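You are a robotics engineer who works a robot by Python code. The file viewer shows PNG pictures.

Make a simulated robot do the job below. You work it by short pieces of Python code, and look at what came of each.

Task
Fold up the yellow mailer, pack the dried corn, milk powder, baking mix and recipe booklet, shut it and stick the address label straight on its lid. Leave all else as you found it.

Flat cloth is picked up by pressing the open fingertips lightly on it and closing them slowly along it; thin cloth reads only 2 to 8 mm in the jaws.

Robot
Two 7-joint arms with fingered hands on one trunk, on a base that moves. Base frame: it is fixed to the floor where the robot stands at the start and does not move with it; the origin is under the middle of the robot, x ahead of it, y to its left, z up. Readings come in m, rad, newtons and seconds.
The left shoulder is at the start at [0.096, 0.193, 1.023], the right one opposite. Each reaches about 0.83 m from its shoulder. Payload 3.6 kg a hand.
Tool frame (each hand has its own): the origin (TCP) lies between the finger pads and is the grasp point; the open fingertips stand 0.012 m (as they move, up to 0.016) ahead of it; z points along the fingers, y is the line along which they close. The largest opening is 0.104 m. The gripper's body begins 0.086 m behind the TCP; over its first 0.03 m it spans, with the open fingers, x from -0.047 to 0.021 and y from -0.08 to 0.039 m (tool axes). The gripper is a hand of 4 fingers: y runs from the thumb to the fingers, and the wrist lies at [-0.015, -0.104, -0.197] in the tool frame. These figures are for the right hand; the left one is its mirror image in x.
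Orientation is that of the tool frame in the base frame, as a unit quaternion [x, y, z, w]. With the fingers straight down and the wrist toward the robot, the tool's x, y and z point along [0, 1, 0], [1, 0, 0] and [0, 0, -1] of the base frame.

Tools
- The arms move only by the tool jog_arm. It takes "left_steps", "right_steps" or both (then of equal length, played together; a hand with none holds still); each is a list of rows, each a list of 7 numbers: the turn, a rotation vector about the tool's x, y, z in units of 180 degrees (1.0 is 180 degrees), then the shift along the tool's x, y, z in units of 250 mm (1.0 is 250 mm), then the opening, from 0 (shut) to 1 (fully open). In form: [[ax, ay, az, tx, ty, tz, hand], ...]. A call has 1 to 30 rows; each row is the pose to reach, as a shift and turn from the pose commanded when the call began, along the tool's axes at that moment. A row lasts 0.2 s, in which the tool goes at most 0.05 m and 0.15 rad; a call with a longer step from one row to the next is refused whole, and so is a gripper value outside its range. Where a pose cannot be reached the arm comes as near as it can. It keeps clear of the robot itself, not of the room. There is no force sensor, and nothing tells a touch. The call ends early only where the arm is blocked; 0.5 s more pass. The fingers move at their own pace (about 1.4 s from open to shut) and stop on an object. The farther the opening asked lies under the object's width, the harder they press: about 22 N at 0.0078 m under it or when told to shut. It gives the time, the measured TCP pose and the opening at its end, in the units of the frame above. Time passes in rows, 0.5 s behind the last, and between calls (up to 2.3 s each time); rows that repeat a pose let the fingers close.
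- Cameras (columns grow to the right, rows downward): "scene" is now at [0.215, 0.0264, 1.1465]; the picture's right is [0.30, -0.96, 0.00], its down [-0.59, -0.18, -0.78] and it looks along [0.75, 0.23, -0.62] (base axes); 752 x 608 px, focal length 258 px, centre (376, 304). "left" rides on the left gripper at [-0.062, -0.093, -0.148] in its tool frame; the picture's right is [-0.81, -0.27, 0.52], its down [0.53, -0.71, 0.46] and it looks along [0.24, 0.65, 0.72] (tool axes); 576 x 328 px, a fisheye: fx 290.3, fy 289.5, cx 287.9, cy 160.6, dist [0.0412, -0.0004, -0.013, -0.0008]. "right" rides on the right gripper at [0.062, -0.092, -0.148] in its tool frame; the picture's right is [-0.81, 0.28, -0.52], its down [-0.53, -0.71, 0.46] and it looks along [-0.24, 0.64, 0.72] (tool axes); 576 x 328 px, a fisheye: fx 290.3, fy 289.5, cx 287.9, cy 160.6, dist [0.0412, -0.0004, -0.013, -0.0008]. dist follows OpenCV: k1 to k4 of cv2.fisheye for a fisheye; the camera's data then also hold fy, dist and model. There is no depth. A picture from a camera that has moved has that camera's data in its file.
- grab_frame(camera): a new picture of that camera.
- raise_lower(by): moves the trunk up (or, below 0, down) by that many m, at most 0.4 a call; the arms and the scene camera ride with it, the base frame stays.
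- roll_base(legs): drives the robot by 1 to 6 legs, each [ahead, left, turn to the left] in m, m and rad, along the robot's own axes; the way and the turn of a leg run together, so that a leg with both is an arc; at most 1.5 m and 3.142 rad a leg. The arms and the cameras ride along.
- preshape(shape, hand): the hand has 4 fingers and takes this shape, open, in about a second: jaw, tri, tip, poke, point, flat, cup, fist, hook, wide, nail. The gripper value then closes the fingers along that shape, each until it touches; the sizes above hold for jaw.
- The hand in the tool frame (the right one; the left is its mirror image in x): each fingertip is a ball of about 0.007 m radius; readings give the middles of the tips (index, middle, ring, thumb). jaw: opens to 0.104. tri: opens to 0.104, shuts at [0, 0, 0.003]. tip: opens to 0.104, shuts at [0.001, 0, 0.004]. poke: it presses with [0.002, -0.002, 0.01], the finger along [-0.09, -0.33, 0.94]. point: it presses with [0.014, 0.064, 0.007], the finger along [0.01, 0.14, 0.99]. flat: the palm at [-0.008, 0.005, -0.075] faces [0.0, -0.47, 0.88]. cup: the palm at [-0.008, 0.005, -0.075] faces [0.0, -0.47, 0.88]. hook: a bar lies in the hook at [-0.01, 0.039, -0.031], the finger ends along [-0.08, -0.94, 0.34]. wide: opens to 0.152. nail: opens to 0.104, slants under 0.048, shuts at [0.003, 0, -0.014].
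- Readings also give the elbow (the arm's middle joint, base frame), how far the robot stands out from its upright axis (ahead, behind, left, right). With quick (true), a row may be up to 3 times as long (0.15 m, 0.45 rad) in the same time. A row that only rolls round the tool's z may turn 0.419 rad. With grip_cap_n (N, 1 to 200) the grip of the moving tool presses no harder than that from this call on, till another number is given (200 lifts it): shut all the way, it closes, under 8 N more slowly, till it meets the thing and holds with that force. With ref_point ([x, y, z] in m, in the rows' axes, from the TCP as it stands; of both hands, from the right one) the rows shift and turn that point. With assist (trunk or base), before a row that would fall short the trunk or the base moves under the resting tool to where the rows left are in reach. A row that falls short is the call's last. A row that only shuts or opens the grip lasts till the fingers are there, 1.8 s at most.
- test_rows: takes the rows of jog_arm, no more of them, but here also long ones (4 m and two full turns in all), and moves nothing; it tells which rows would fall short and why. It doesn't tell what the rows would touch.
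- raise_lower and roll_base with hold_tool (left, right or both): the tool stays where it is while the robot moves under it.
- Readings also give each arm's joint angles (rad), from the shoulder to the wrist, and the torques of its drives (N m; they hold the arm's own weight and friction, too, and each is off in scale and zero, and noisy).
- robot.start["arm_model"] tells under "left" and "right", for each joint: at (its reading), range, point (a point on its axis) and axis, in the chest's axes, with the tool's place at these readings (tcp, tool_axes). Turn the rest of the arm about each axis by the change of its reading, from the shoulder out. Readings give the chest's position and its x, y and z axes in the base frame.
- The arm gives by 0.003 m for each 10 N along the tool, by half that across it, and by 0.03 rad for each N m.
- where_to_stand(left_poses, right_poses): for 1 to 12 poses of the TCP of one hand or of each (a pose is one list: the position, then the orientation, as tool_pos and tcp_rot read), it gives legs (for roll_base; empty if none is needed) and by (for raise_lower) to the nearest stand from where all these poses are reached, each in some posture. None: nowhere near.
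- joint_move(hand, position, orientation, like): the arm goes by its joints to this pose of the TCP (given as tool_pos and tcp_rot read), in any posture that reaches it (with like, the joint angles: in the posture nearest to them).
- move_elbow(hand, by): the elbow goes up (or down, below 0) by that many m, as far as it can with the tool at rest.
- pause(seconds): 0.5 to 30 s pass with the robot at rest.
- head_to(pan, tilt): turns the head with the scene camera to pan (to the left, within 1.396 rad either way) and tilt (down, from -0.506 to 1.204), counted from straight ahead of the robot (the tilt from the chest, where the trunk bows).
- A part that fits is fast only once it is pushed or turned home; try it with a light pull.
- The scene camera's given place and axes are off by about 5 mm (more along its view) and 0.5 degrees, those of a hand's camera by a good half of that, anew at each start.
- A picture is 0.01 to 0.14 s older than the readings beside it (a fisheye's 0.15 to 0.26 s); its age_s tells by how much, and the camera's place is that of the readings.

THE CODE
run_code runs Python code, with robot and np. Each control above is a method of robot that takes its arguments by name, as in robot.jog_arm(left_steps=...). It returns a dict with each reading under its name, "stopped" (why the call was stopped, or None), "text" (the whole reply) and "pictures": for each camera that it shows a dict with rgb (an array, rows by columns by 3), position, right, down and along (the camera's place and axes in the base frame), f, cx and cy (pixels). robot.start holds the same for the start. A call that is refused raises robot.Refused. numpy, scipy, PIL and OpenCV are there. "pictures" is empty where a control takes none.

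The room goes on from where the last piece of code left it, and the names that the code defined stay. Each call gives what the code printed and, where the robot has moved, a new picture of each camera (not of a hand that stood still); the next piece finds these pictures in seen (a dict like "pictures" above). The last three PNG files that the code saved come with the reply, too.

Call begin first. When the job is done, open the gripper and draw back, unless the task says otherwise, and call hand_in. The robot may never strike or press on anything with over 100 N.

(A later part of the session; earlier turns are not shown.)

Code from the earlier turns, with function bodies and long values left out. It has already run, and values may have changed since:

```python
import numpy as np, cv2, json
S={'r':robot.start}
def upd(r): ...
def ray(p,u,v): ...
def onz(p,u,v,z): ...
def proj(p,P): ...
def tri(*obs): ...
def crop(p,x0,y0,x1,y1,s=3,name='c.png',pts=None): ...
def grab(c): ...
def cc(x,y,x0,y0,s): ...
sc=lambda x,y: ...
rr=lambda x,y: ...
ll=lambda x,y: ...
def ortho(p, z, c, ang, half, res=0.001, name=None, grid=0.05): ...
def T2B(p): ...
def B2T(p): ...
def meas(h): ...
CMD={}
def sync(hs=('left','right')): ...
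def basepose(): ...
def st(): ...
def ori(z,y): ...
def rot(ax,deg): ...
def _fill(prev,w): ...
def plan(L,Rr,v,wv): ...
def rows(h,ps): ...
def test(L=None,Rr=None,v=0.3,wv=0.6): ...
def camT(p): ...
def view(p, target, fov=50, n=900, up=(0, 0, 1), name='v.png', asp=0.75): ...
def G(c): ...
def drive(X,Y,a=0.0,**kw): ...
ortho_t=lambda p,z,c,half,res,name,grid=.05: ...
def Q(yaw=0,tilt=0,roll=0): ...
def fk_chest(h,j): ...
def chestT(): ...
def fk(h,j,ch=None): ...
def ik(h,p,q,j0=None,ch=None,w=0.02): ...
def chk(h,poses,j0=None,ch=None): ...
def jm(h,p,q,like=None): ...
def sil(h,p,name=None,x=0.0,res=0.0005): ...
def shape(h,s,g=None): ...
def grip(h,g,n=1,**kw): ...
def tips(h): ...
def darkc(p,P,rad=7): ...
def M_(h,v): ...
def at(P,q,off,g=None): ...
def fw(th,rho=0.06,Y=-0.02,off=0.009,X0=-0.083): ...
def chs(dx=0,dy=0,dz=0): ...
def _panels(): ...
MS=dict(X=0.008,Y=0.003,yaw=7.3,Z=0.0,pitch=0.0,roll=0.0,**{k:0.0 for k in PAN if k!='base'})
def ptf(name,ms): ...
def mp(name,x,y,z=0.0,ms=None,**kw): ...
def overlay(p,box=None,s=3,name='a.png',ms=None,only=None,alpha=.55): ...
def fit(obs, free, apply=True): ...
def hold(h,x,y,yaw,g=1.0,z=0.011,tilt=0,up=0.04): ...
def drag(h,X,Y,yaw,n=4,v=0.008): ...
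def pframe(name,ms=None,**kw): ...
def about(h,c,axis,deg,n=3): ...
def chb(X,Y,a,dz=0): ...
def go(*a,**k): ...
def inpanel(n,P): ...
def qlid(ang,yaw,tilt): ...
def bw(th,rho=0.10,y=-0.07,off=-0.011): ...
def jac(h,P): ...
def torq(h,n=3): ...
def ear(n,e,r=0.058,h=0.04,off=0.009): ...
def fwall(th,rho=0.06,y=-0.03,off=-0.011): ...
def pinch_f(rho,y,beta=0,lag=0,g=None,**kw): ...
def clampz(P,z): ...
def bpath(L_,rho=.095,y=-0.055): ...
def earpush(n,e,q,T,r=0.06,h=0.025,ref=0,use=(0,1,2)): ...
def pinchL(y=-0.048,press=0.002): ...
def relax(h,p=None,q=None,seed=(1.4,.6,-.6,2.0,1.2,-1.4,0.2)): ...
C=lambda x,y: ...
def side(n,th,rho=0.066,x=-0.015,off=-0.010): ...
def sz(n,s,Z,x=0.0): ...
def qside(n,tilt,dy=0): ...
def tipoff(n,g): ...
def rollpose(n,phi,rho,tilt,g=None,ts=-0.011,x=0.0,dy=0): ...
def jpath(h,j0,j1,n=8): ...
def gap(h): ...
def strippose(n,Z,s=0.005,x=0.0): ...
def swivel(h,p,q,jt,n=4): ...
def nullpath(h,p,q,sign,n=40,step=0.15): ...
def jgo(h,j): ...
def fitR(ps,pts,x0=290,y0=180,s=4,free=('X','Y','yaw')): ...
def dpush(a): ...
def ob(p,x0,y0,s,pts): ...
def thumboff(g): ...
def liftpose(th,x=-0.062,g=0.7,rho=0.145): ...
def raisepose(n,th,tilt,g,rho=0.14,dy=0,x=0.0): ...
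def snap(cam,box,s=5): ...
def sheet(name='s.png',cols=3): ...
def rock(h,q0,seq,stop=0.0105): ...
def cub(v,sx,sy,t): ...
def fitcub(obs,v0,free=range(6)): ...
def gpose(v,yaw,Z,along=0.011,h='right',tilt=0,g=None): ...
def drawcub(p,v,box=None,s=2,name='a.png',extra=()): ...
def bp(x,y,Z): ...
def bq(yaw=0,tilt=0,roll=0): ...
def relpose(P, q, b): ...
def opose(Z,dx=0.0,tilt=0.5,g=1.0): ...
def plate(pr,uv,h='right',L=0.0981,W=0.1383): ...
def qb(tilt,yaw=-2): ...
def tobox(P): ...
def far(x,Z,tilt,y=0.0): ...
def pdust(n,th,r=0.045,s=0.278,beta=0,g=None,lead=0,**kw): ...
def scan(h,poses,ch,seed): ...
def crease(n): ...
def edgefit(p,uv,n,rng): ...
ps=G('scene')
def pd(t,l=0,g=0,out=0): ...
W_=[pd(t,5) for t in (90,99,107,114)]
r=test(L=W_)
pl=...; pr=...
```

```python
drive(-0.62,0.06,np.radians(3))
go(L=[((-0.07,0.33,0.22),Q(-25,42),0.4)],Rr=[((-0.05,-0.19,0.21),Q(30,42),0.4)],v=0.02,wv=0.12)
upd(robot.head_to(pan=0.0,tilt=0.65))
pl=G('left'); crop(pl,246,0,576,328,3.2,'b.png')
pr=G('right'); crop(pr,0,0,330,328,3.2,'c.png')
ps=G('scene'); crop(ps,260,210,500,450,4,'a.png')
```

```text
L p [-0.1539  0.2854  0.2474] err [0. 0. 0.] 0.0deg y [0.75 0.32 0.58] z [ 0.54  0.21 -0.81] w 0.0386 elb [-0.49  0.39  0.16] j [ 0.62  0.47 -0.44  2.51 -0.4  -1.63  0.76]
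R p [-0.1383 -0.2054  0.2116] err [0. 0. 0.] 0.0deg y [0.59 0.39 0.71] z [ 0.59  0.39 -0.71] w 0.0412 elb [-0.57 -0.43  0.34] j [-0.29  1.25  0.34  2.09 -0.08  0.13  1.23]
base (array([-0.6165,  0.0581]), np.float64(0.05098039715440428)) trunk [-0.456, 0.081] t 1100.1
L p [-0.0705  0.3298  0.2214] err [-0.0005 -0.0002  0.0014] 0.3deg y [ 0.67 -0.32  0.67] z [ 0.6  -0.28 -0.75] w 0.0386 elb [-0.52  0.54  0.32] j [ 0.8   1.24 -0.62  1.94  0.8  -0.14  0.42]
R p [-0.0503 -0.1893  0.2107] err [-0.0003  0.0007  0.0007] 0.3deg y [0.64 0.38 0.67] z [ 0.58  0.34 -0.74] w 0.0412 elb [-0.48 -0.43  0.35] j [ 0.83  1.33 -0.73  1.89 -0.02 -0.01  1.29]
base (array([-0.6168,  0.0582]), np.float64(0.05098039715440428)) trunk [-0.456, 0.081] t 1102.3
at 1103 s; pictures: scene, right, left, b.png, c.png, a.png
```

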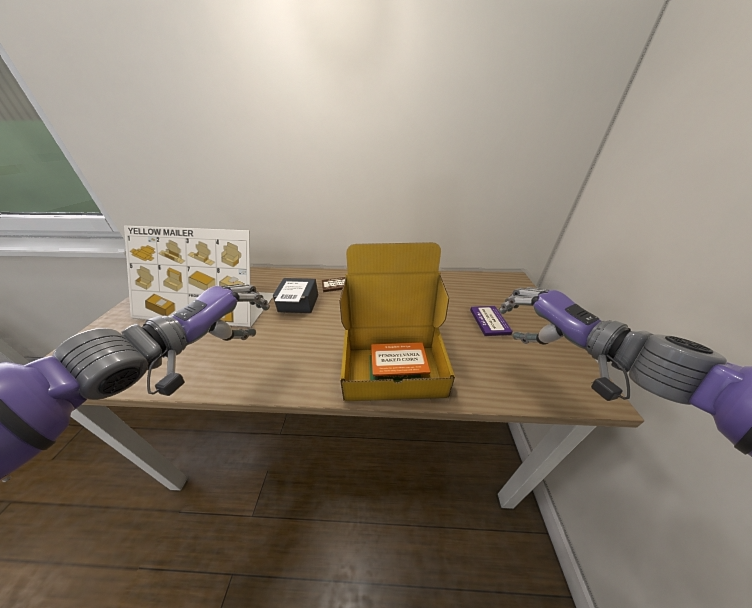

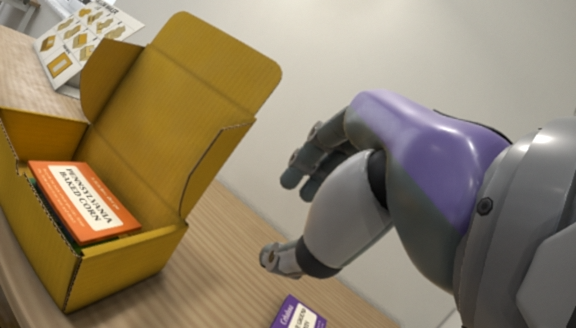

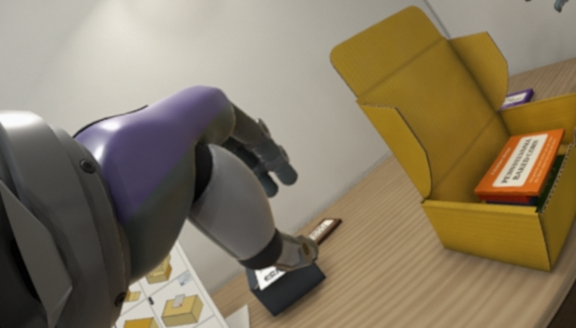

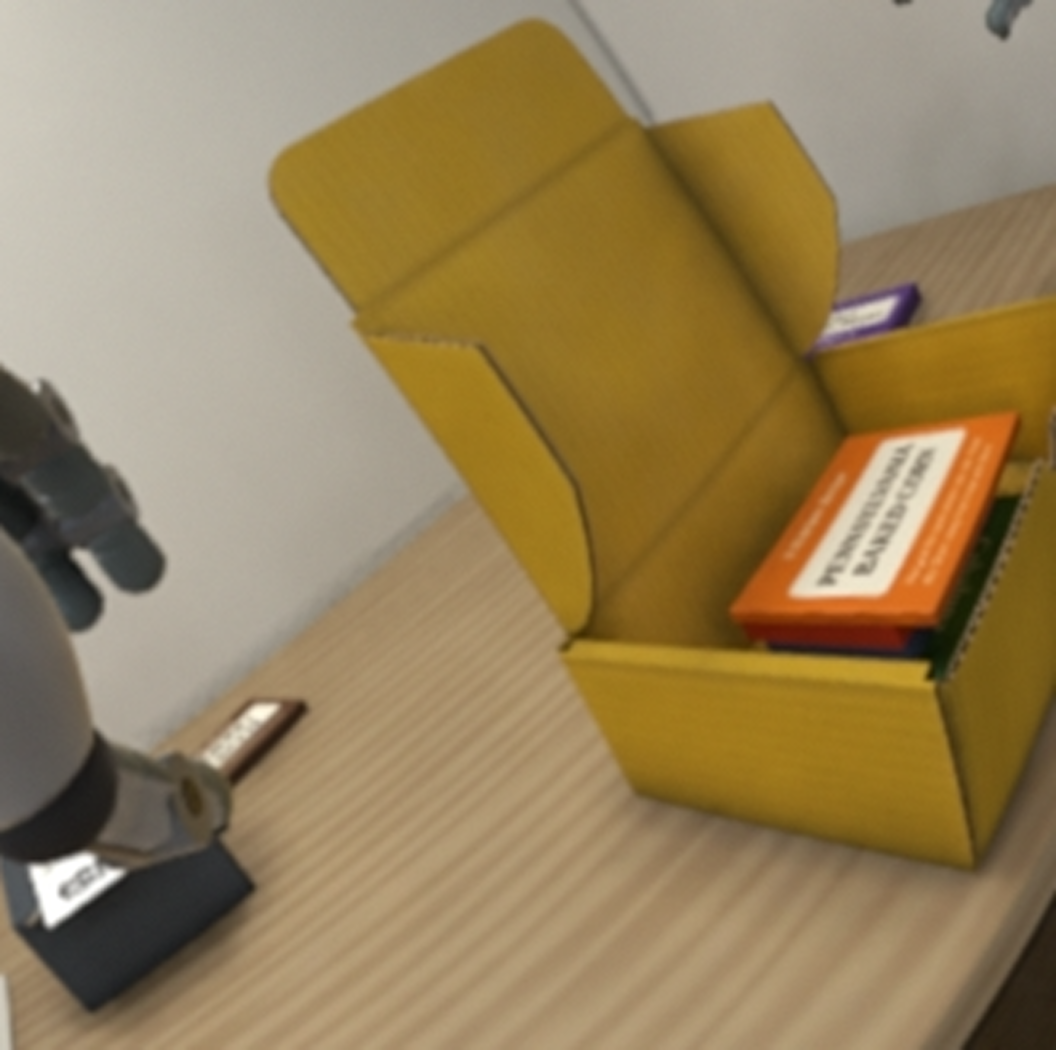

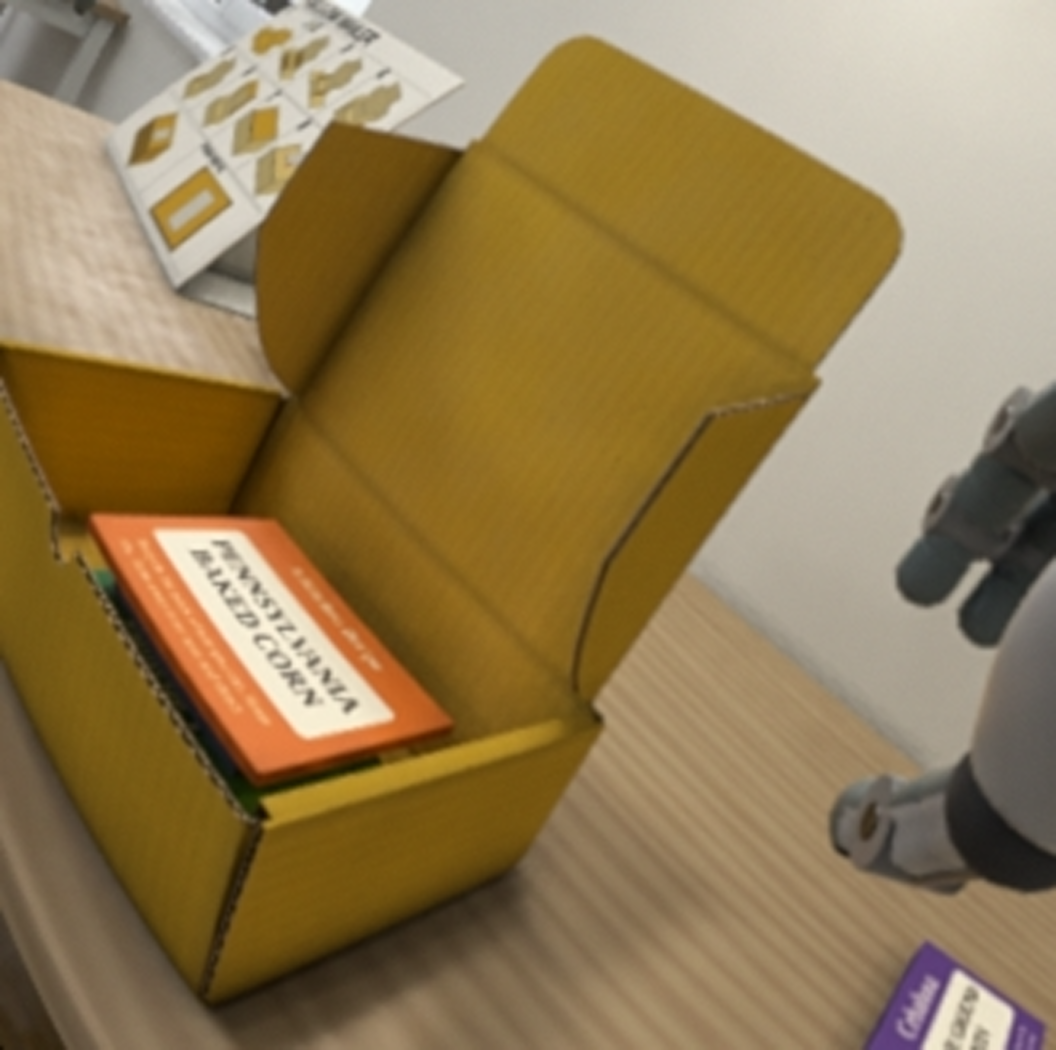

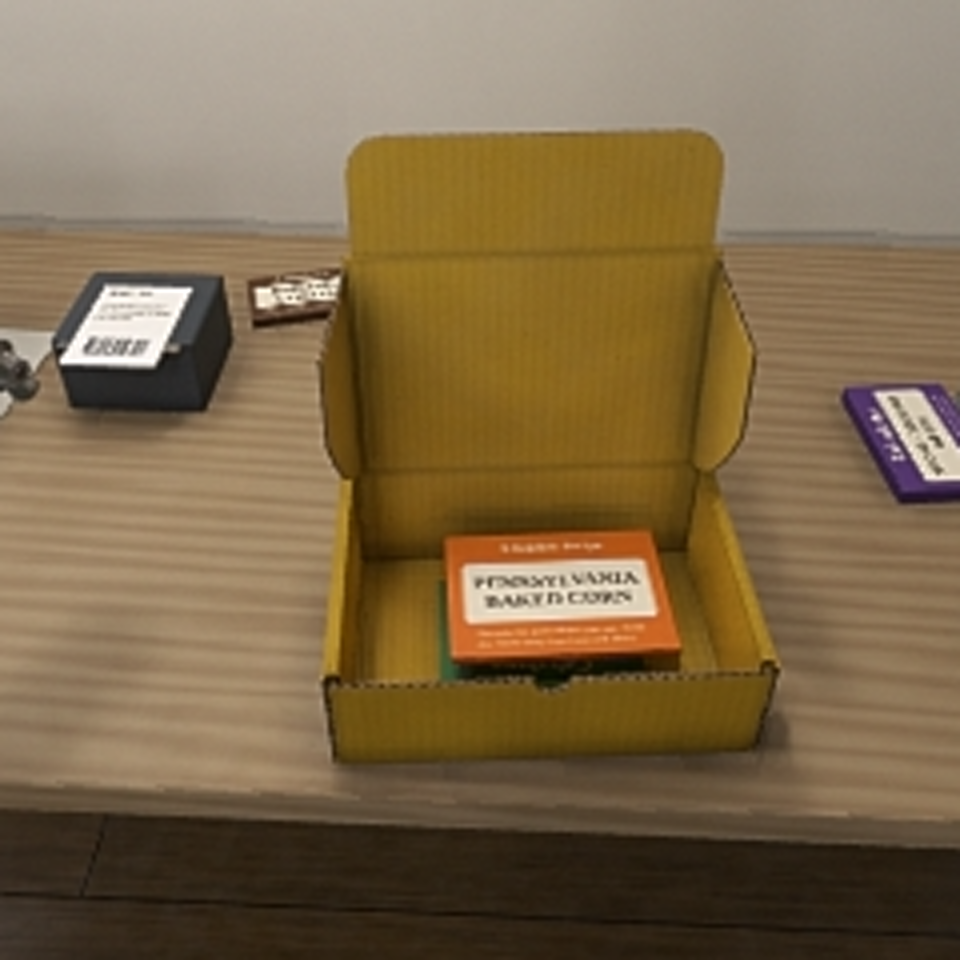

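```python
oS=ob(ps,260,210,4,[(334,762,'base',-0.08,0.125),(757,748,'base',-0.08,-0.125),(347,257,'lid',0.3205,0.1145),(721,250,'lid',0.3205,-0.1145),(321,362,'dL',0.289,0.187),(755,352,'dR',0.289,-0.187),(330,686,'f',-0.1612,0.122),(772,671,'f',-0.1612,-0.122)])
oL=ob(pl,246,0,3.2,[(352,322,'lid',0.3205,0.1145),(642,122,'lid',0.3205,-0.1145),(480,344,'dL',0.289,0.187),(770,101,'dR',0.289,-0.187),(634,791,'base',0.08,0.127),(975,868,'base',-0.08,0.127),(560,651,'b',0.1605,0.122)])
oR=ob(pr,0,0,3.2,[(470,141,'lid',0.3205,0.1145),(821,381,'lid',0.3205,-0.1145),(330,123,'dL',0.289,0.187),(708,417,'dR',0.289,-0.187),(207,1003,'base',-0.08,-0.127),(514,869,'base',0.08,-0.127),(603,720,'b',0.1605,-0.122),(258,820,'f',-0.1612,-0.122)])
fit(oS+oL+oR,['X','Y','yaw','lid','dL','dR','b','f'])
for n,u,v in [('lidL',(352,322),(470,141)),('lidR',(642,122),(821,381)),('dL',(480,344),(330,123)),('dR',(770,101),(708,417))]:
    X,e=tri((pl,*cc(*u,246,0,3.2)),(pr,*cc(*v,0,0,3.2))); print(n,tobox(X).round(4),e)
```

```text
{'X': -0.0168, 'Y': 0.0421, 'yaw': 4.3006, 'lid': -0.0212, 'dL': 81.0468, 'dR': 85.5003, 'b': 83.8418, 'f': 88.1312} res [ 0.3 -0.9 -2.   0.1 -0.5 -0.6  0.3 -0.2 -0.1 -0.5 -0.1  0.4 -0.2 -2.  -0.7 -0.7  0.6  1.2 -1.4 -0.1  1.1  0.7  1.   0.6  2.   2.9 -1.5  2.6  0.3
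  0.6  0.9  0.2 -0.1  1.  -0.5 -0.9  0.4 -0.6  1.6  3.   0.7  0.5  0.   0.4 -0.9  0.9]
lidL [0.1046 0.115  0.2423] [0.0011, 0.0011]
lidR [ 0.1036 -0.1147  0.2416] [0.0013, 0.0013]
dL [0.0318 0.1244 0.2182] [0.0009, 0.0009]
dR [ 0.0304 -0.1191  0.2185] [0.0012, 0.0012]
at 1103 s; pictures: none, as the robot has not moved
```

```python
def ptuck(t,lead=0,lid=None,b=0.055,y=-0.015,g=0,out=0):
    kw=dict(t=t); 
    if lid is not None: kw['lid']=lid
    M=pframe('t',**dict(kw,t=t+lead)); q=ori(-M[:,0],-M[:,2])
    return mp('t',0.3205+b,y,0,**kw)-q.apply([0,0,out]),q,g
W_=[ptuck(0,0,out=0.05),ptuck(0),ptuck(10,8),ptuck(25,12),ptuck(50,12,-3),ptuck(75,12,-6),ptuck(95,10,-8)]
for b,dz in [((-0.60,0.20,4),0.0),((-0.60,0.20,4),0.075),((-0.56,0.18,4),0.075),((-0.64,0.18,4),0.075)]:
    o=scan('right',W_,chb(*b,dz=dz),(1.5,.5,-.5,1.6,0.6,-1.6,0.6))
    print(b,dz,' '.join('%.3f/%.2f'%(x[0],x[2]) for x in o),o[0][3].round(2),o[-1][3].round(2),o[-1][4].round(2))
P,q,_=W_[-1]
for n,o in dict(tcp=[0,0,0],cam=[0.062,-0.092,-0.148],wr=[-0.015,-0.104,-0.197],thb=[0,-0.05,-0.07]).items(): print(n,tobox(P+q.apply(o)).round(3))
```

```text
(-0.6, 0.2, 4) 0.0 0.000/0.39 0.000/0.42 0.000/0.56 0.000/0.71 0.000/0.60 0.000/0.51 0.000/0.38 [ 1.85  0.3  -0.59  0.87  0.64 -1.62  0.21] [ 0.66 -0.02  0.14  1.44 -0.28  0.55  0.27] [-0.43  0.02  0.13]
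(-0.6, 0.2, 4) 0.075 0.000/0.47 0.000/0.54 0.000/0.71 0.000/0.75 0.000/0.72 0.000/0.43 0.000/0.38 [ 1.67  0.34 -0.6   0.98  0.63 -1.53  0.25] [ 0.69 -0.03  0.16  1.13 -0.23  0.82  0.2 ] [-0.42  0.02  0.21]
(-0.56, 0.18, 4) 0.075 0.000/0.35 0.000/0.42 0.000/0.62 0.000/0.58 0.000/0.56 0.000/0.35 0.000/0.27 [ 1.58  0.4  -0.61  1.27  0.65 -1.66  0.39] [ 0.55 -0.13  0.22  1.33 -0.36  0.79  0.26] [-0.42  0.03  0.2 ]
(-0.64, 0.18, 4) 0.075 0.000/0.44 0.000/0.58 0.000/0.78 0.000/0.85 0.000/0.69 0.000/0.39 0.000/0.36 [ 1.86  0.16 -0.6   0.48  0.58 -1.33  0.11] [ 0.86 -0.04  0.16  0.88 -0.22  0.9   0.13] [-0.41  0.01  0.23]
tcp [ 0.073 -0.015  0.246]
cam [-0.073  0.047  0.152]
wr [-0.122 -0.03   0.14 ]
thb [ 0.004 -0.015  0.195]
at 1103 s; pictures: none, as the robot has not moved
```

```python
go(L=[((-0.08,0.24,0.22),Q(-25,45),0.4)],Rr=[((-0.04,-0.13,0.35),Q(5,25),0.4)],v=0.02,wv=0.1)
drive(-0.60,0.20,np.radians(4))
go(Rr=[(W_[0][0]+[-0.04,0,0.01],W_[0][1],0.4),(W_[0][0],W_[0][1],0.4)],v=0.015,wv=0.1)
pl=G('left'); overlay(pl,(246,0,576,328),3.2,'b.png')
pr=G('right'); overlay(pr,None,2,'c.png');
```

```text
L p [-0.0816  0.2411  0.2211] err [-0.0016  0.0011  0.0011] 0.5deg y [ 0.64 -0.3   0.7 ] z [ 0.64 -0.29 -0.71] w 0.0386 elb [-0.51  0.49  0.23] j [ 0.63  0.9  -0.41  2.11  0.47 -0.44  0.47]
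R p [-0.0391 -0.1287  0.3495] err [ 0.0009  0.0013 -0.0005] 0.3deg y [0.9  0.08 0.42] z [ 0.42  0.03 -0.91] w 0.0412 elb [-0.37 -0.39  0.4 ] j [ 1.76  1.09 -1.12  2.12  0.73 -1.23  1.02]
base (array([-0.6168,  0.0582]), np.float64(0.05098039715440428)) trunk [-0.456, 0.081] t 1105.5
L p [-0.0682  0.3938  0.2198] err [0. 0. 0.] 0.0deg y [ 0.65 -0.28  0.71] z [ 0.65 -0.28 -0.71] w 0.0386 elb [-0.5   0.64  0.23] j [ 0.63  0.9  -0.4   2.11  0.47 -0.43  0.47]
R p [-0.0178  0.0276  0.351 ] err [0. 0. 0.] 0.0deg y [0.9  0.1  0.42] z [ 0.42  0.04 -0.91] w 0.0412 elb [-0.34 -0.24  0.4 ] j [ 1.76  1.09 -1.12  2.12  0.73 -1.22  1.02]
base (array([-0.6022,  0.2004]), np.float64(0.07798039715440419)) trunk [-0.455, 0.081] t 1107.7
L p [-0.0696  0.3939  0.2211] err [-0.0014  0.0002  0.0013] 0.0deg y [ 0.65 -0.28  0.71] z [ 0.65 -0.28 -0.71] w 0.0386 elb [-0.5   0.64  0.23] j [ 0.63  0.9  -0.4   2.11  0.47 -0.43  0.47]
R p [0.1001 0.0331 0.3448] err [-0.001  -0.0028 -0.0012] 0.1deg y [ 0.99  0.08 -0.11] z [-0.11 -0.01 -0.99] w 0.0412 elb [-0.24 -0.09  0.45] j [ 2.02  0.47 -1.16  0.9   1.13 -1.44  0.37]
base (array([-0.6022,  0.2005]), np.float64(0.07598039715440419)) trunk [-0.455, 0.081] t 1110.0
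at 1110 s; pictures: scene, right, left, b.png, c.png
```

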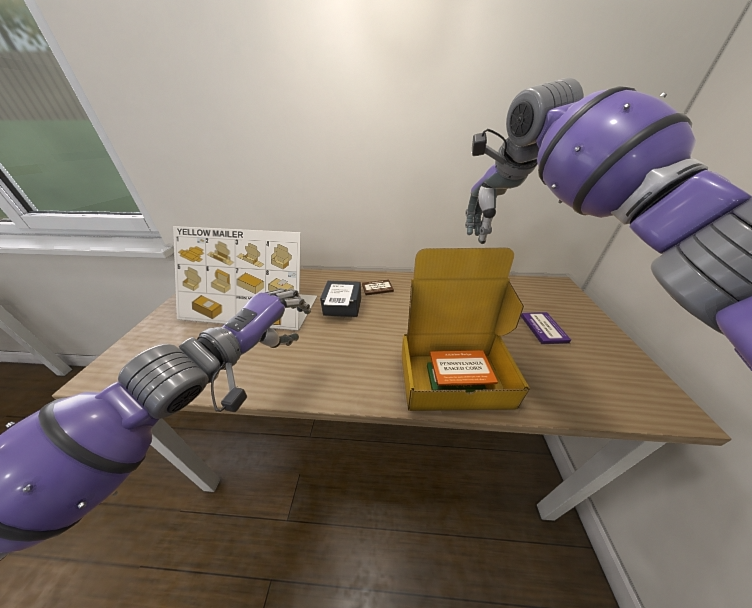

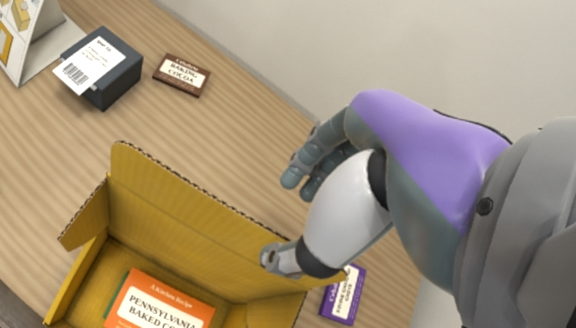

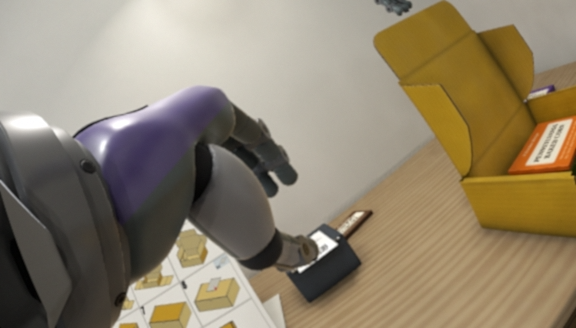

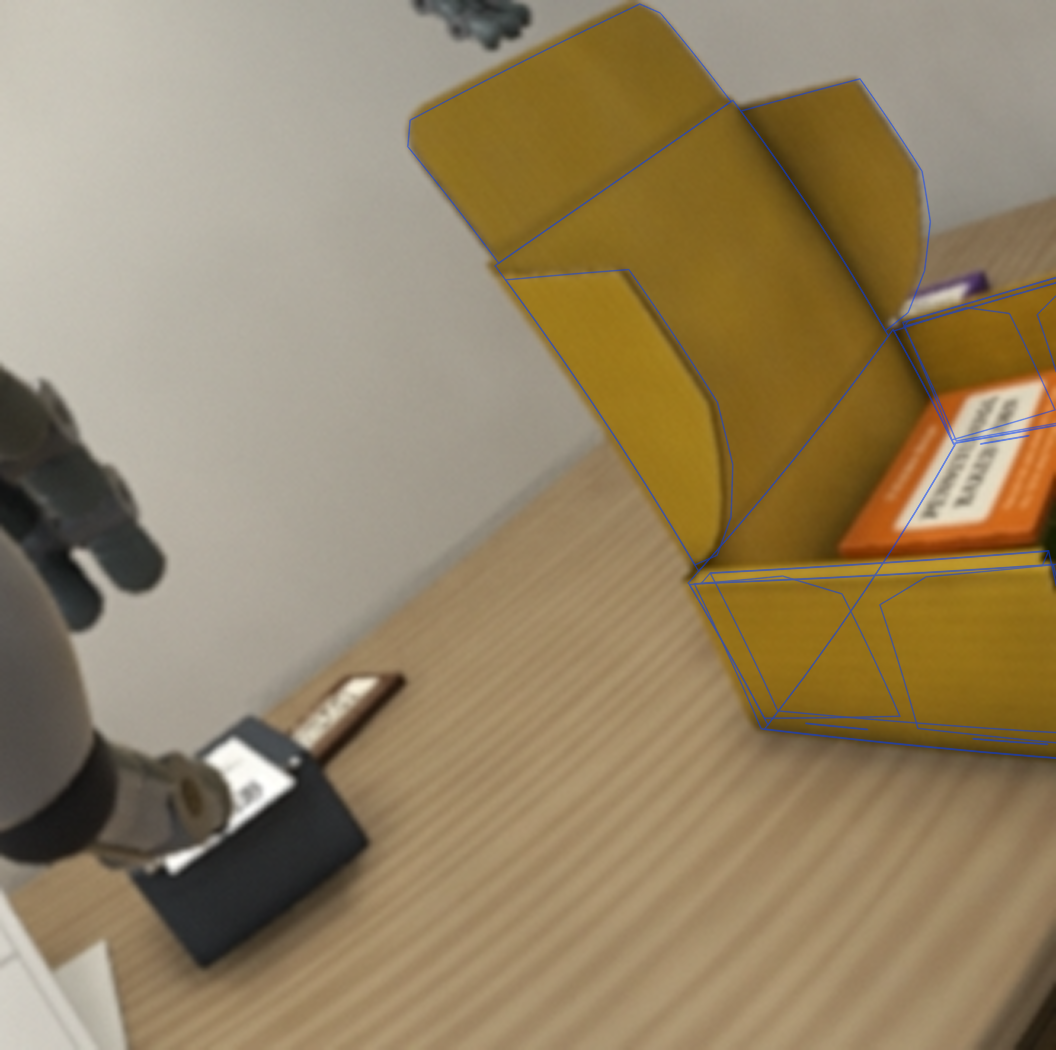

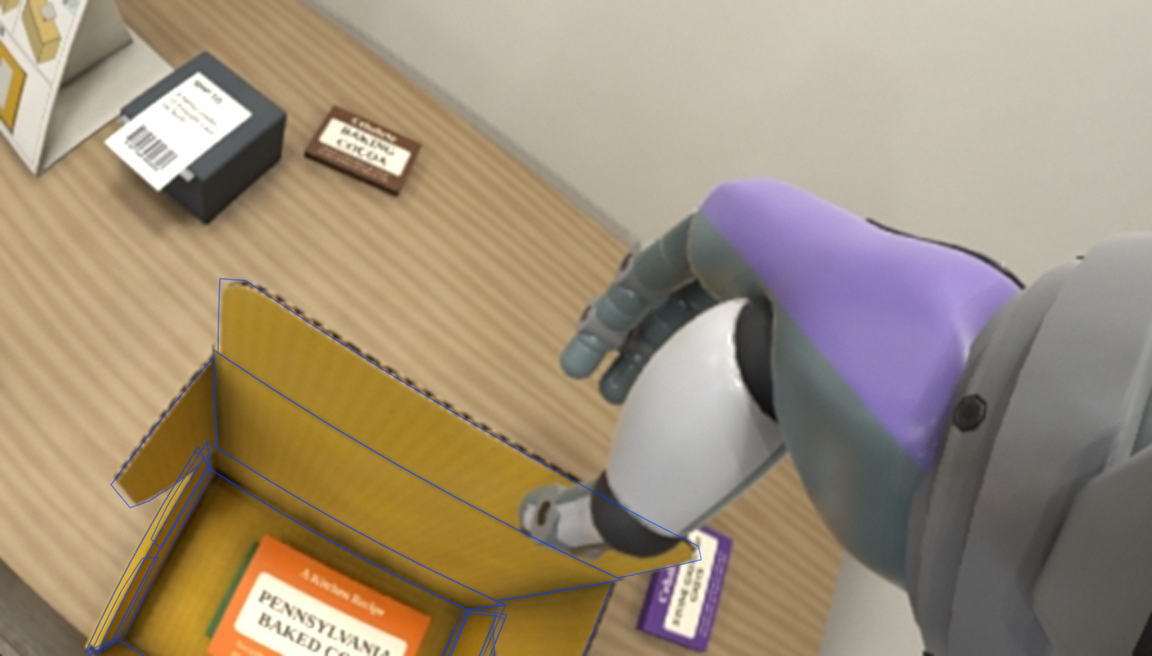

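```python
go(L=[((-0.05,0.36,0.24),Q(-40,52),0.4)],Rr=[ptuck(0,g=0.3,b=0.052)],v=0.012,wv=0.08,show=False)
print(grip('right',0.1,1,grip_cap_n=22),grip('right',0.0,2,grip_cap_n=22),S['r']['right_fingertips'])
go(Rr=[ptuck(t,l,ld,b=0.052) for t,l,ld in ((5,5,0),(12,9,0),(20,12,-1),(30,12,-2),(40,12,-2.5),(50,12,-3))],v=0.008,wv=0.06)
ms=dict(MS,t=50,lid=-3)
pl=G('left'); overlay(pl,(246,0,576,328),3.2,'b.png',ms=ms)
pr=G('right'); overlay(pr,None,2,'c.png',ms=ms); print(S['r']['right_fingertips'])
```

```text
0.0119 0.0 [[0.0079, 0.0049, 0.0042], [-0.01, 0.0063, 0.0027], [-0.0265, 0.0054, 0.0011], [0.001, -0.0065, 0.0025]]
L p [-0.0515  0.3592  0.241 ] err [-0.0015 -0.0008  0.001 ] 0.3deg y [ 0.47 -0.4   0.79] z [ 0.6  -0.51 -0.62] w 0.0386 elb [-0.45  0.67  0.32] j [ 1.19  1.09 -1.09  1.89  0.8   0.09  0.38]
R p [0.062  0.0333 0.2834] err [-0.0022  0.0001  0.0036] 0.6deg y [0.6  0.05 0.8 ] z [ 0.8   0.06 -0.6 ] w 0.0 elb [-0.35 -0.22  0.31] j [ 1.31  0.96 -1.09  1.92 -0.32 -0.86  1.49]
base (array([-0.6022,  0.2005]), np.float64(0.07798039715440419)) trunk [-0.455, 0.081] t 1118.5
[[0.0058, 0.0066, 0.0034], [-0.0094, 0.0076, 0.0037], [-0.0293, 0.0083, 0.0017], [0.0002, -0.0059, 0.0032]]
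at 1118 s; pictures: scene, right, left, b.png, c.png
```

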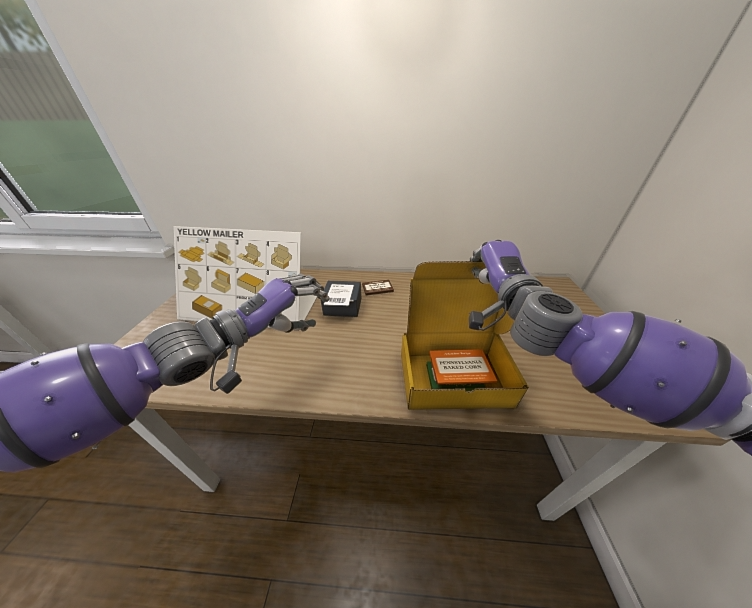

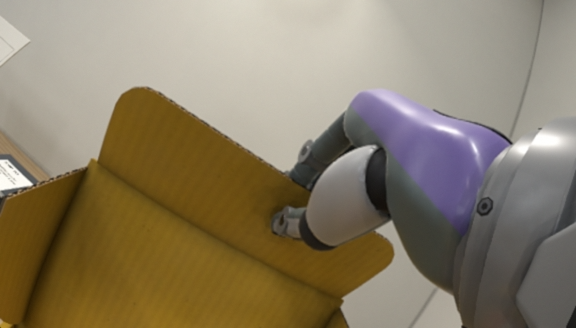

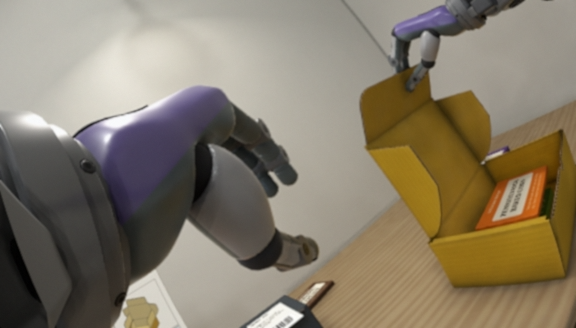

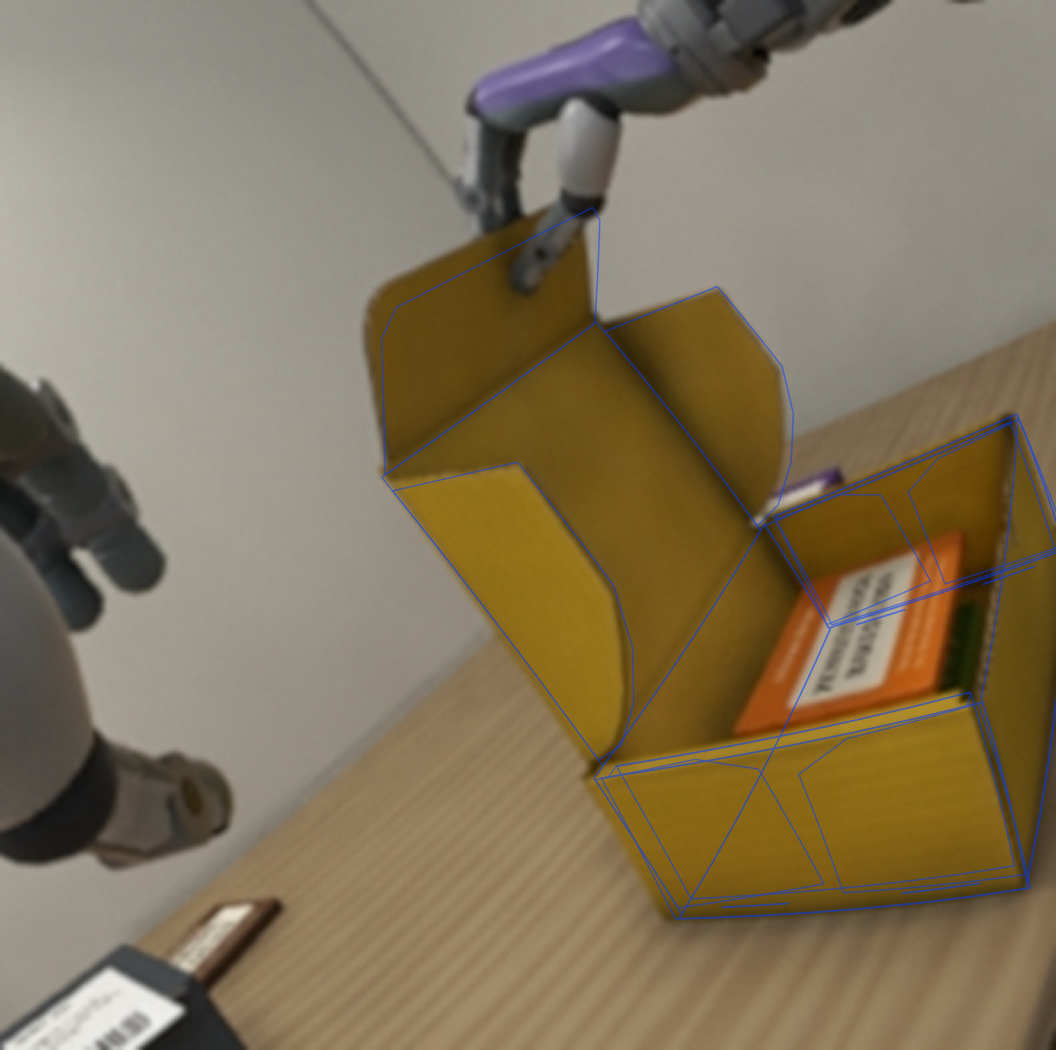

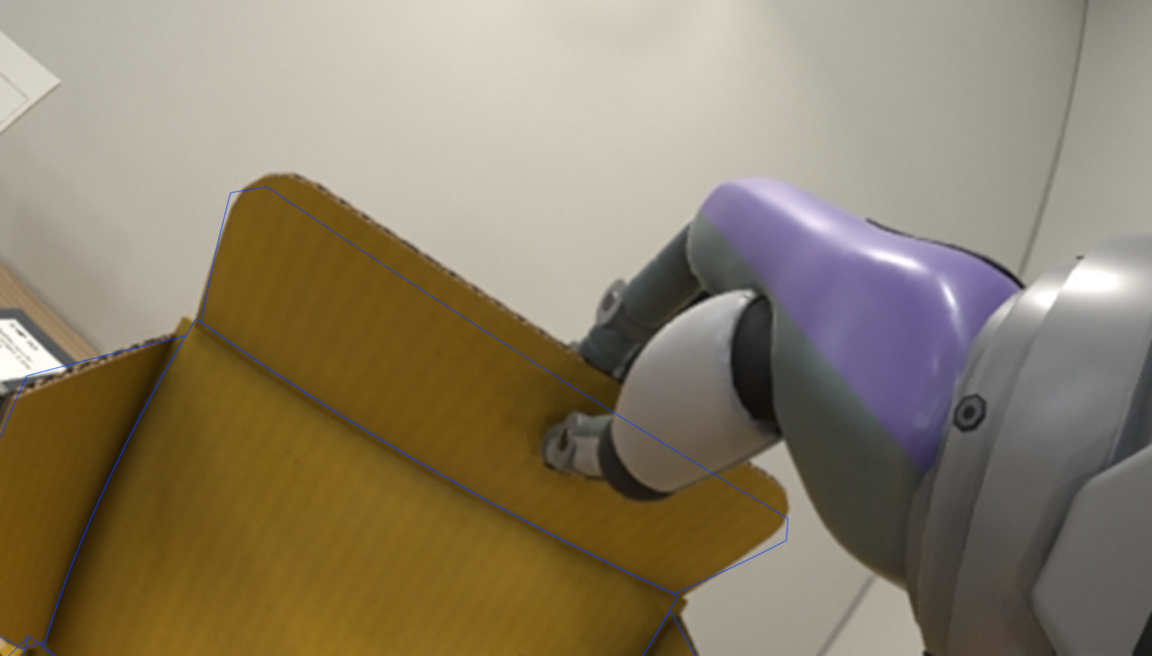

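```python
go(Rr=[ptuck(t,l,ld,b=0.052) for t,l,ld in ((60,12,-4),(70,11,-5),(80,10,-6),(90,8,-7),(100,6,-8))],v=0.008,wv=0.06)
ms=dict(MS,t=100,lid=-8)
pl=G('left'); overlay(pl,(246,0,576,328),3.2,'b.png',ms=ms)
pr=G('right'); overlay(pr,None,2,'c.png',ms=ms); print(S['r']['right_fingertips'])
go(Rr=[ptuck(t,l,ld,b=0.052) for t,l,ld in ((90,4,-6),(80,2,-4),(70,0,-2))],v=0.008,wv=0.06,show=False)
grip('right',0.35)
P,q,g=CMD['right']
go(Rr=[(P-q.apply([0,0,0.06]),q,0.35)],v=0.012)
ms=dict(MS,t=70,lid=-2)
pl=G('left'); overlay(pl,(246,0,576,328),3.2,'a.png',ms=ms);
```

```text
L p [-0.0513  0.3589  0.241 ] err [-0.0013 -0.0011  0.001 ] 0.3deg y [ 0.47 -0.4   0.79] z [ 0.6  -0.51 -0.62] w 0.0386 elb [-0.45  0.67  0.32] j [ 1.19  1.09 -1.09  1.89  0.8   0.09  0.38]
R p [0.0575 0.0318 0.2421] err [-0.0025 -0.001   0.0007] 0.5deg y [-0.04  0.    1.  ] z [1.   0.08 0.04] w 0.0 elb [-0.35 -0.15  0.23] j [ 1.03  0.69 -1.09  1.4  -1.7  -1.13  2.47]
base (array([-0.6022,  0.2005]), np.float64(0.07598039715440419)) trunk [-0.455, 0.081] t 1122.0
[[0.0036, 0.0066, 0.0044], [-0.0098, 0.0071, 0.0031], [-0.027, 0.0068, -0.0001], [0.0002, -0.0059, 0.0032]]
L p [-0.0507  0.36    0.2418] err [-0.0007 -0.      0.0018] 0.3deg y [ 0.47 -0.4   0.79] z [ 0.6  -0.51 -0.62] w 0.0386 elb [-0.45  0.67  0.32] j [ 1.19  1.09 -1.09  1.89  0.8   0.09  0.38]
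R p [-0.0036  0.0275  0.293 ] err [-0.0005 -0.0006 -0.0008] 0.2deg y [0.47 0.04 0.88] z [ 0.88  0.07 -0.47] w 0.0349 elb [-0.39 -0.24  0.3 ] j [ 1.06  1.06 -0.98  2.16 -0.64 -0.96  1.65]
base (array([-0.6022,  0.2005]), np.float64(0.07598039715440419)) trunk [-0.455, 0.081] t 1127.3
at 1127 s; pictures: scene, right, b.png, c.png, a.png
```

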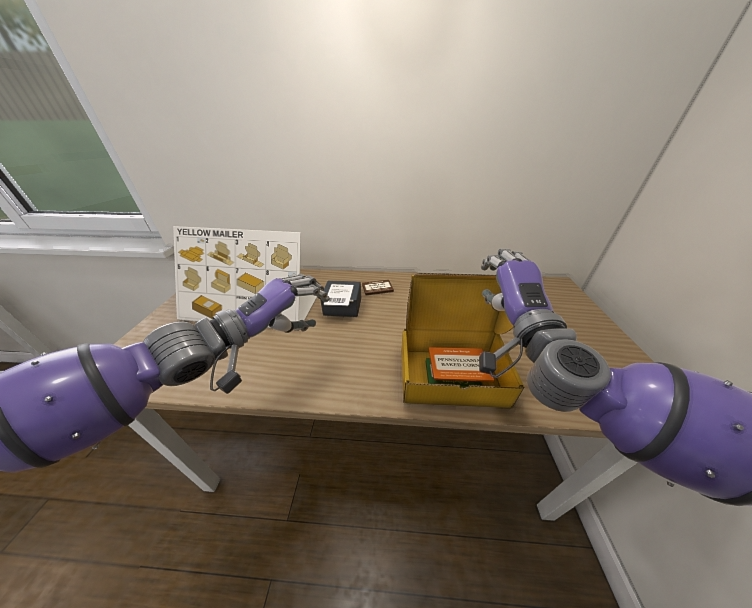

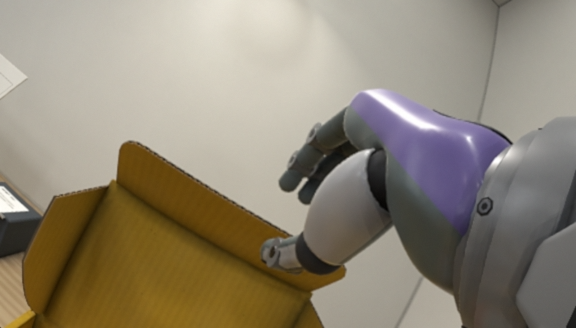

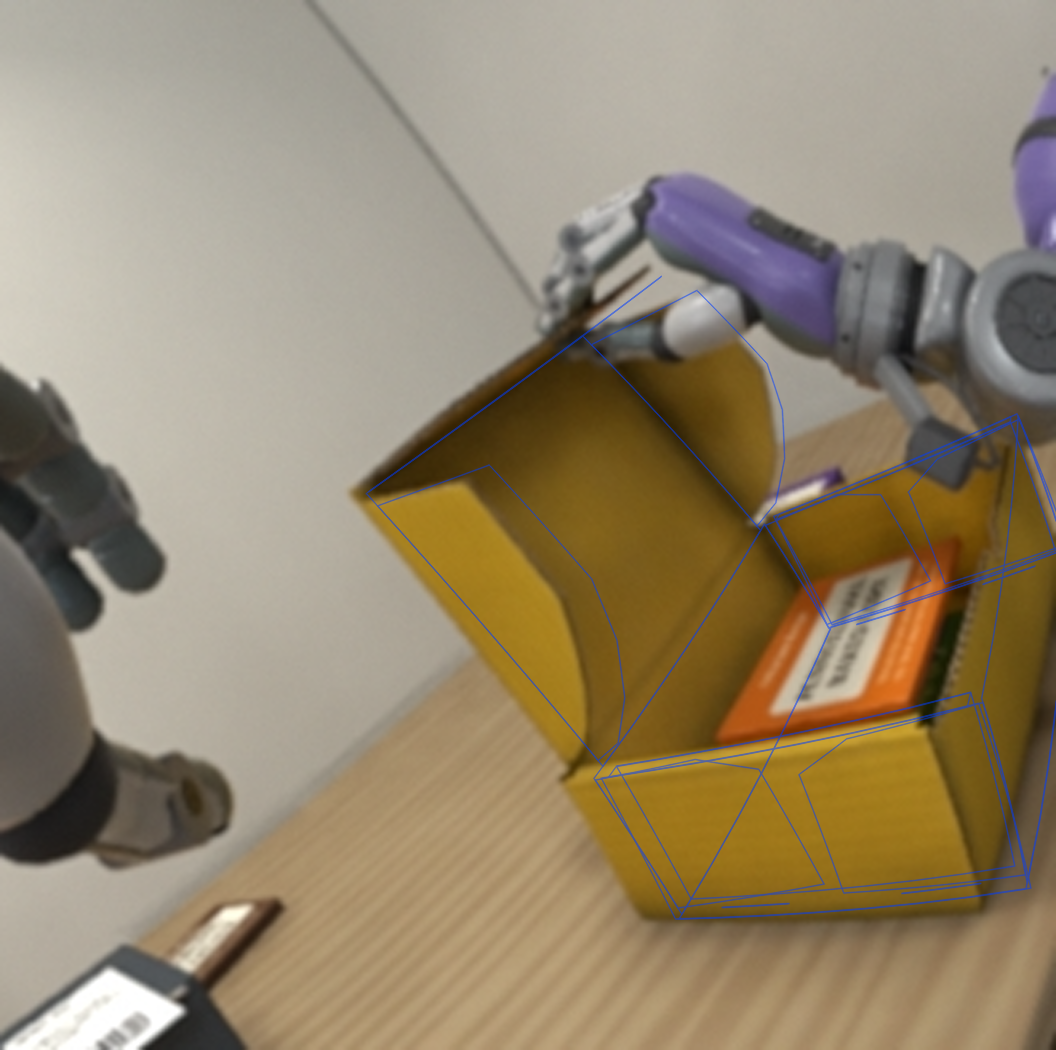

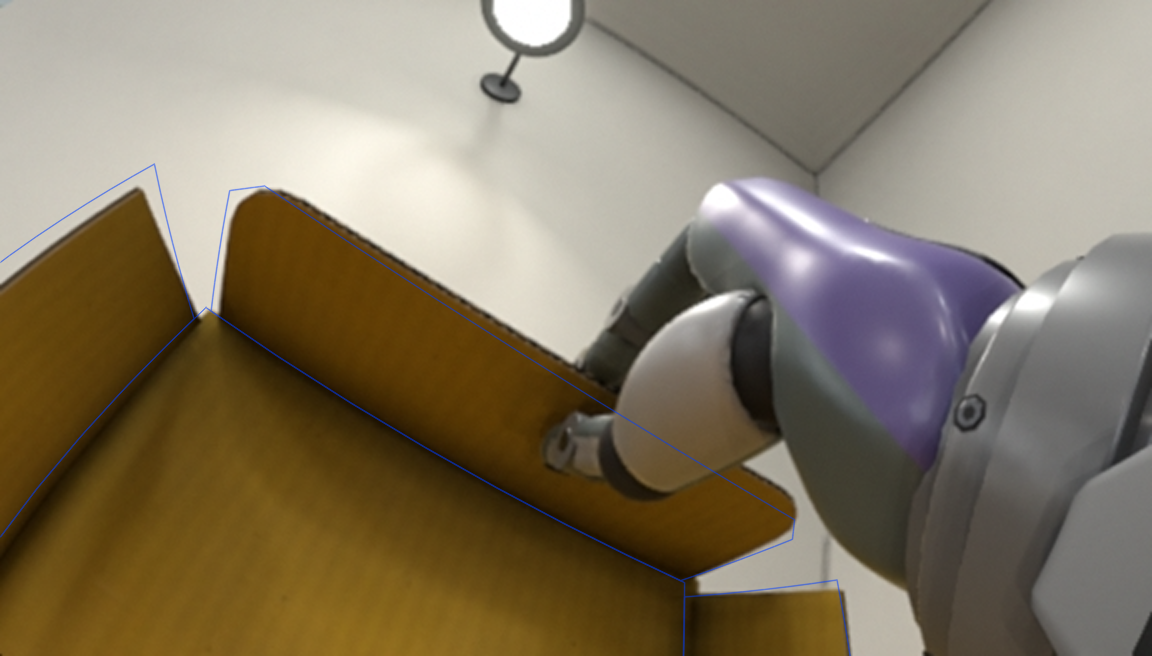

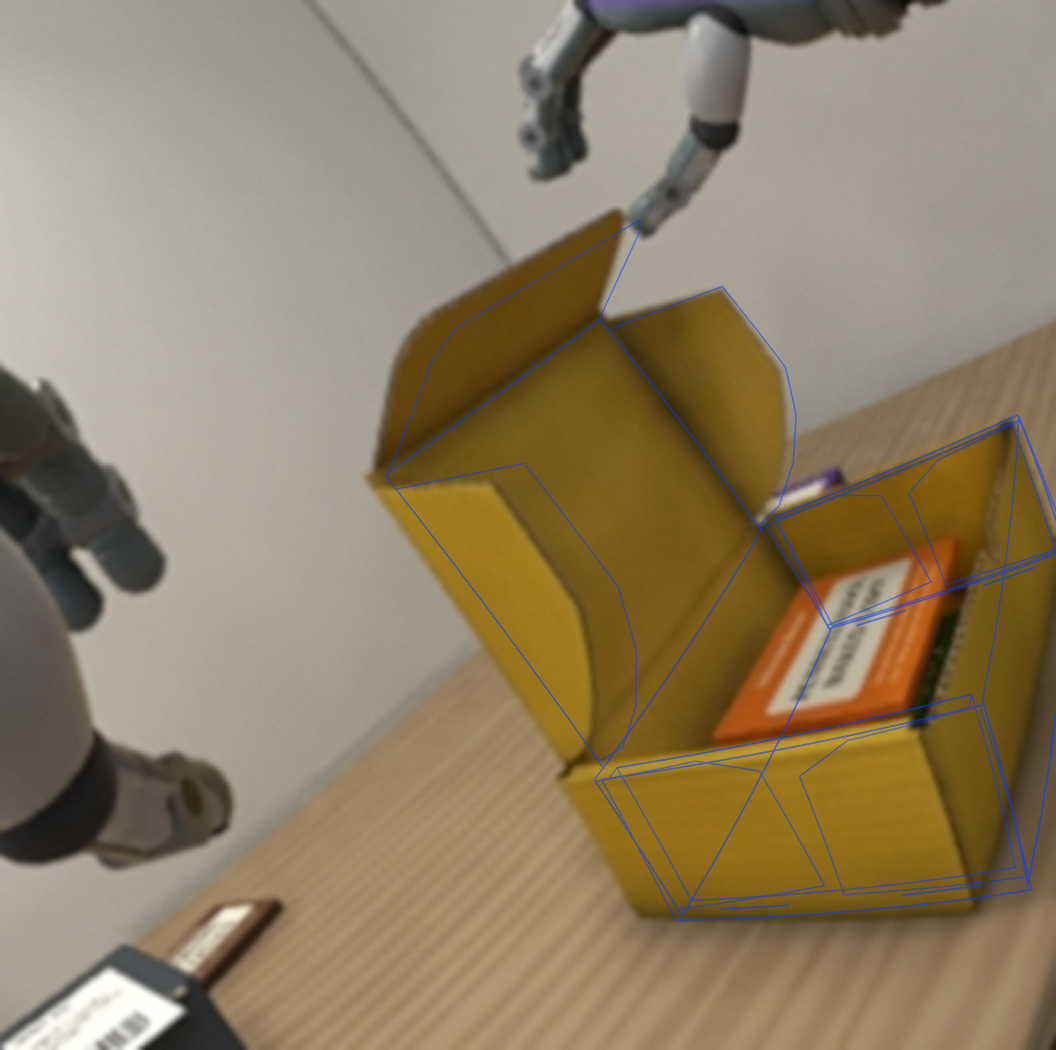

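```python
go(Rr=[((-0.06,-0.10,0.30),Q(15,45),0.5)],v=0.02,wv=0.1)
pl=G('left'); crop(pl,246,0,576,328,3.2,'b.png')
pr=G('right'); crop(pr,0,0,330,328,3.2,'c.png')
ps=G('scene'); crop(ps,350,220,590,460,4,'a.png')
```

```text
L p [-0.0508  0.3599  0.2418] err [-0.0008 -0.0001  0.0018] 0.3deg y [ 0.47 -0.4   0.79] z [ 0.6  -0.51 -0.62] w 0.0386 elb [-0.45  0.67  0.32] j [ 1.19  1.09 -1.09  1.89  0.8   0.09  0.38]
R p [-0.0612 -0.1002  0.3011] err [-0.0012 -0.0002  0.0011] 0.3deg y [0.68 0.18 0.71] z [ 0.69  0.18 -0.7 ] w 0.0507 elb [-0.51 -0.3   0.45] j [ 1.01  1.71 -0.92  2.18 -0.5  -0.36  2.07]
base (array([-0.6022,  0.2005]), np.float64(0.07798039715440419)) trunk [-0.455, 0.081] t 1129.4
at 1129 s; pictures: scene, right, b.png, c.png, a.png
```

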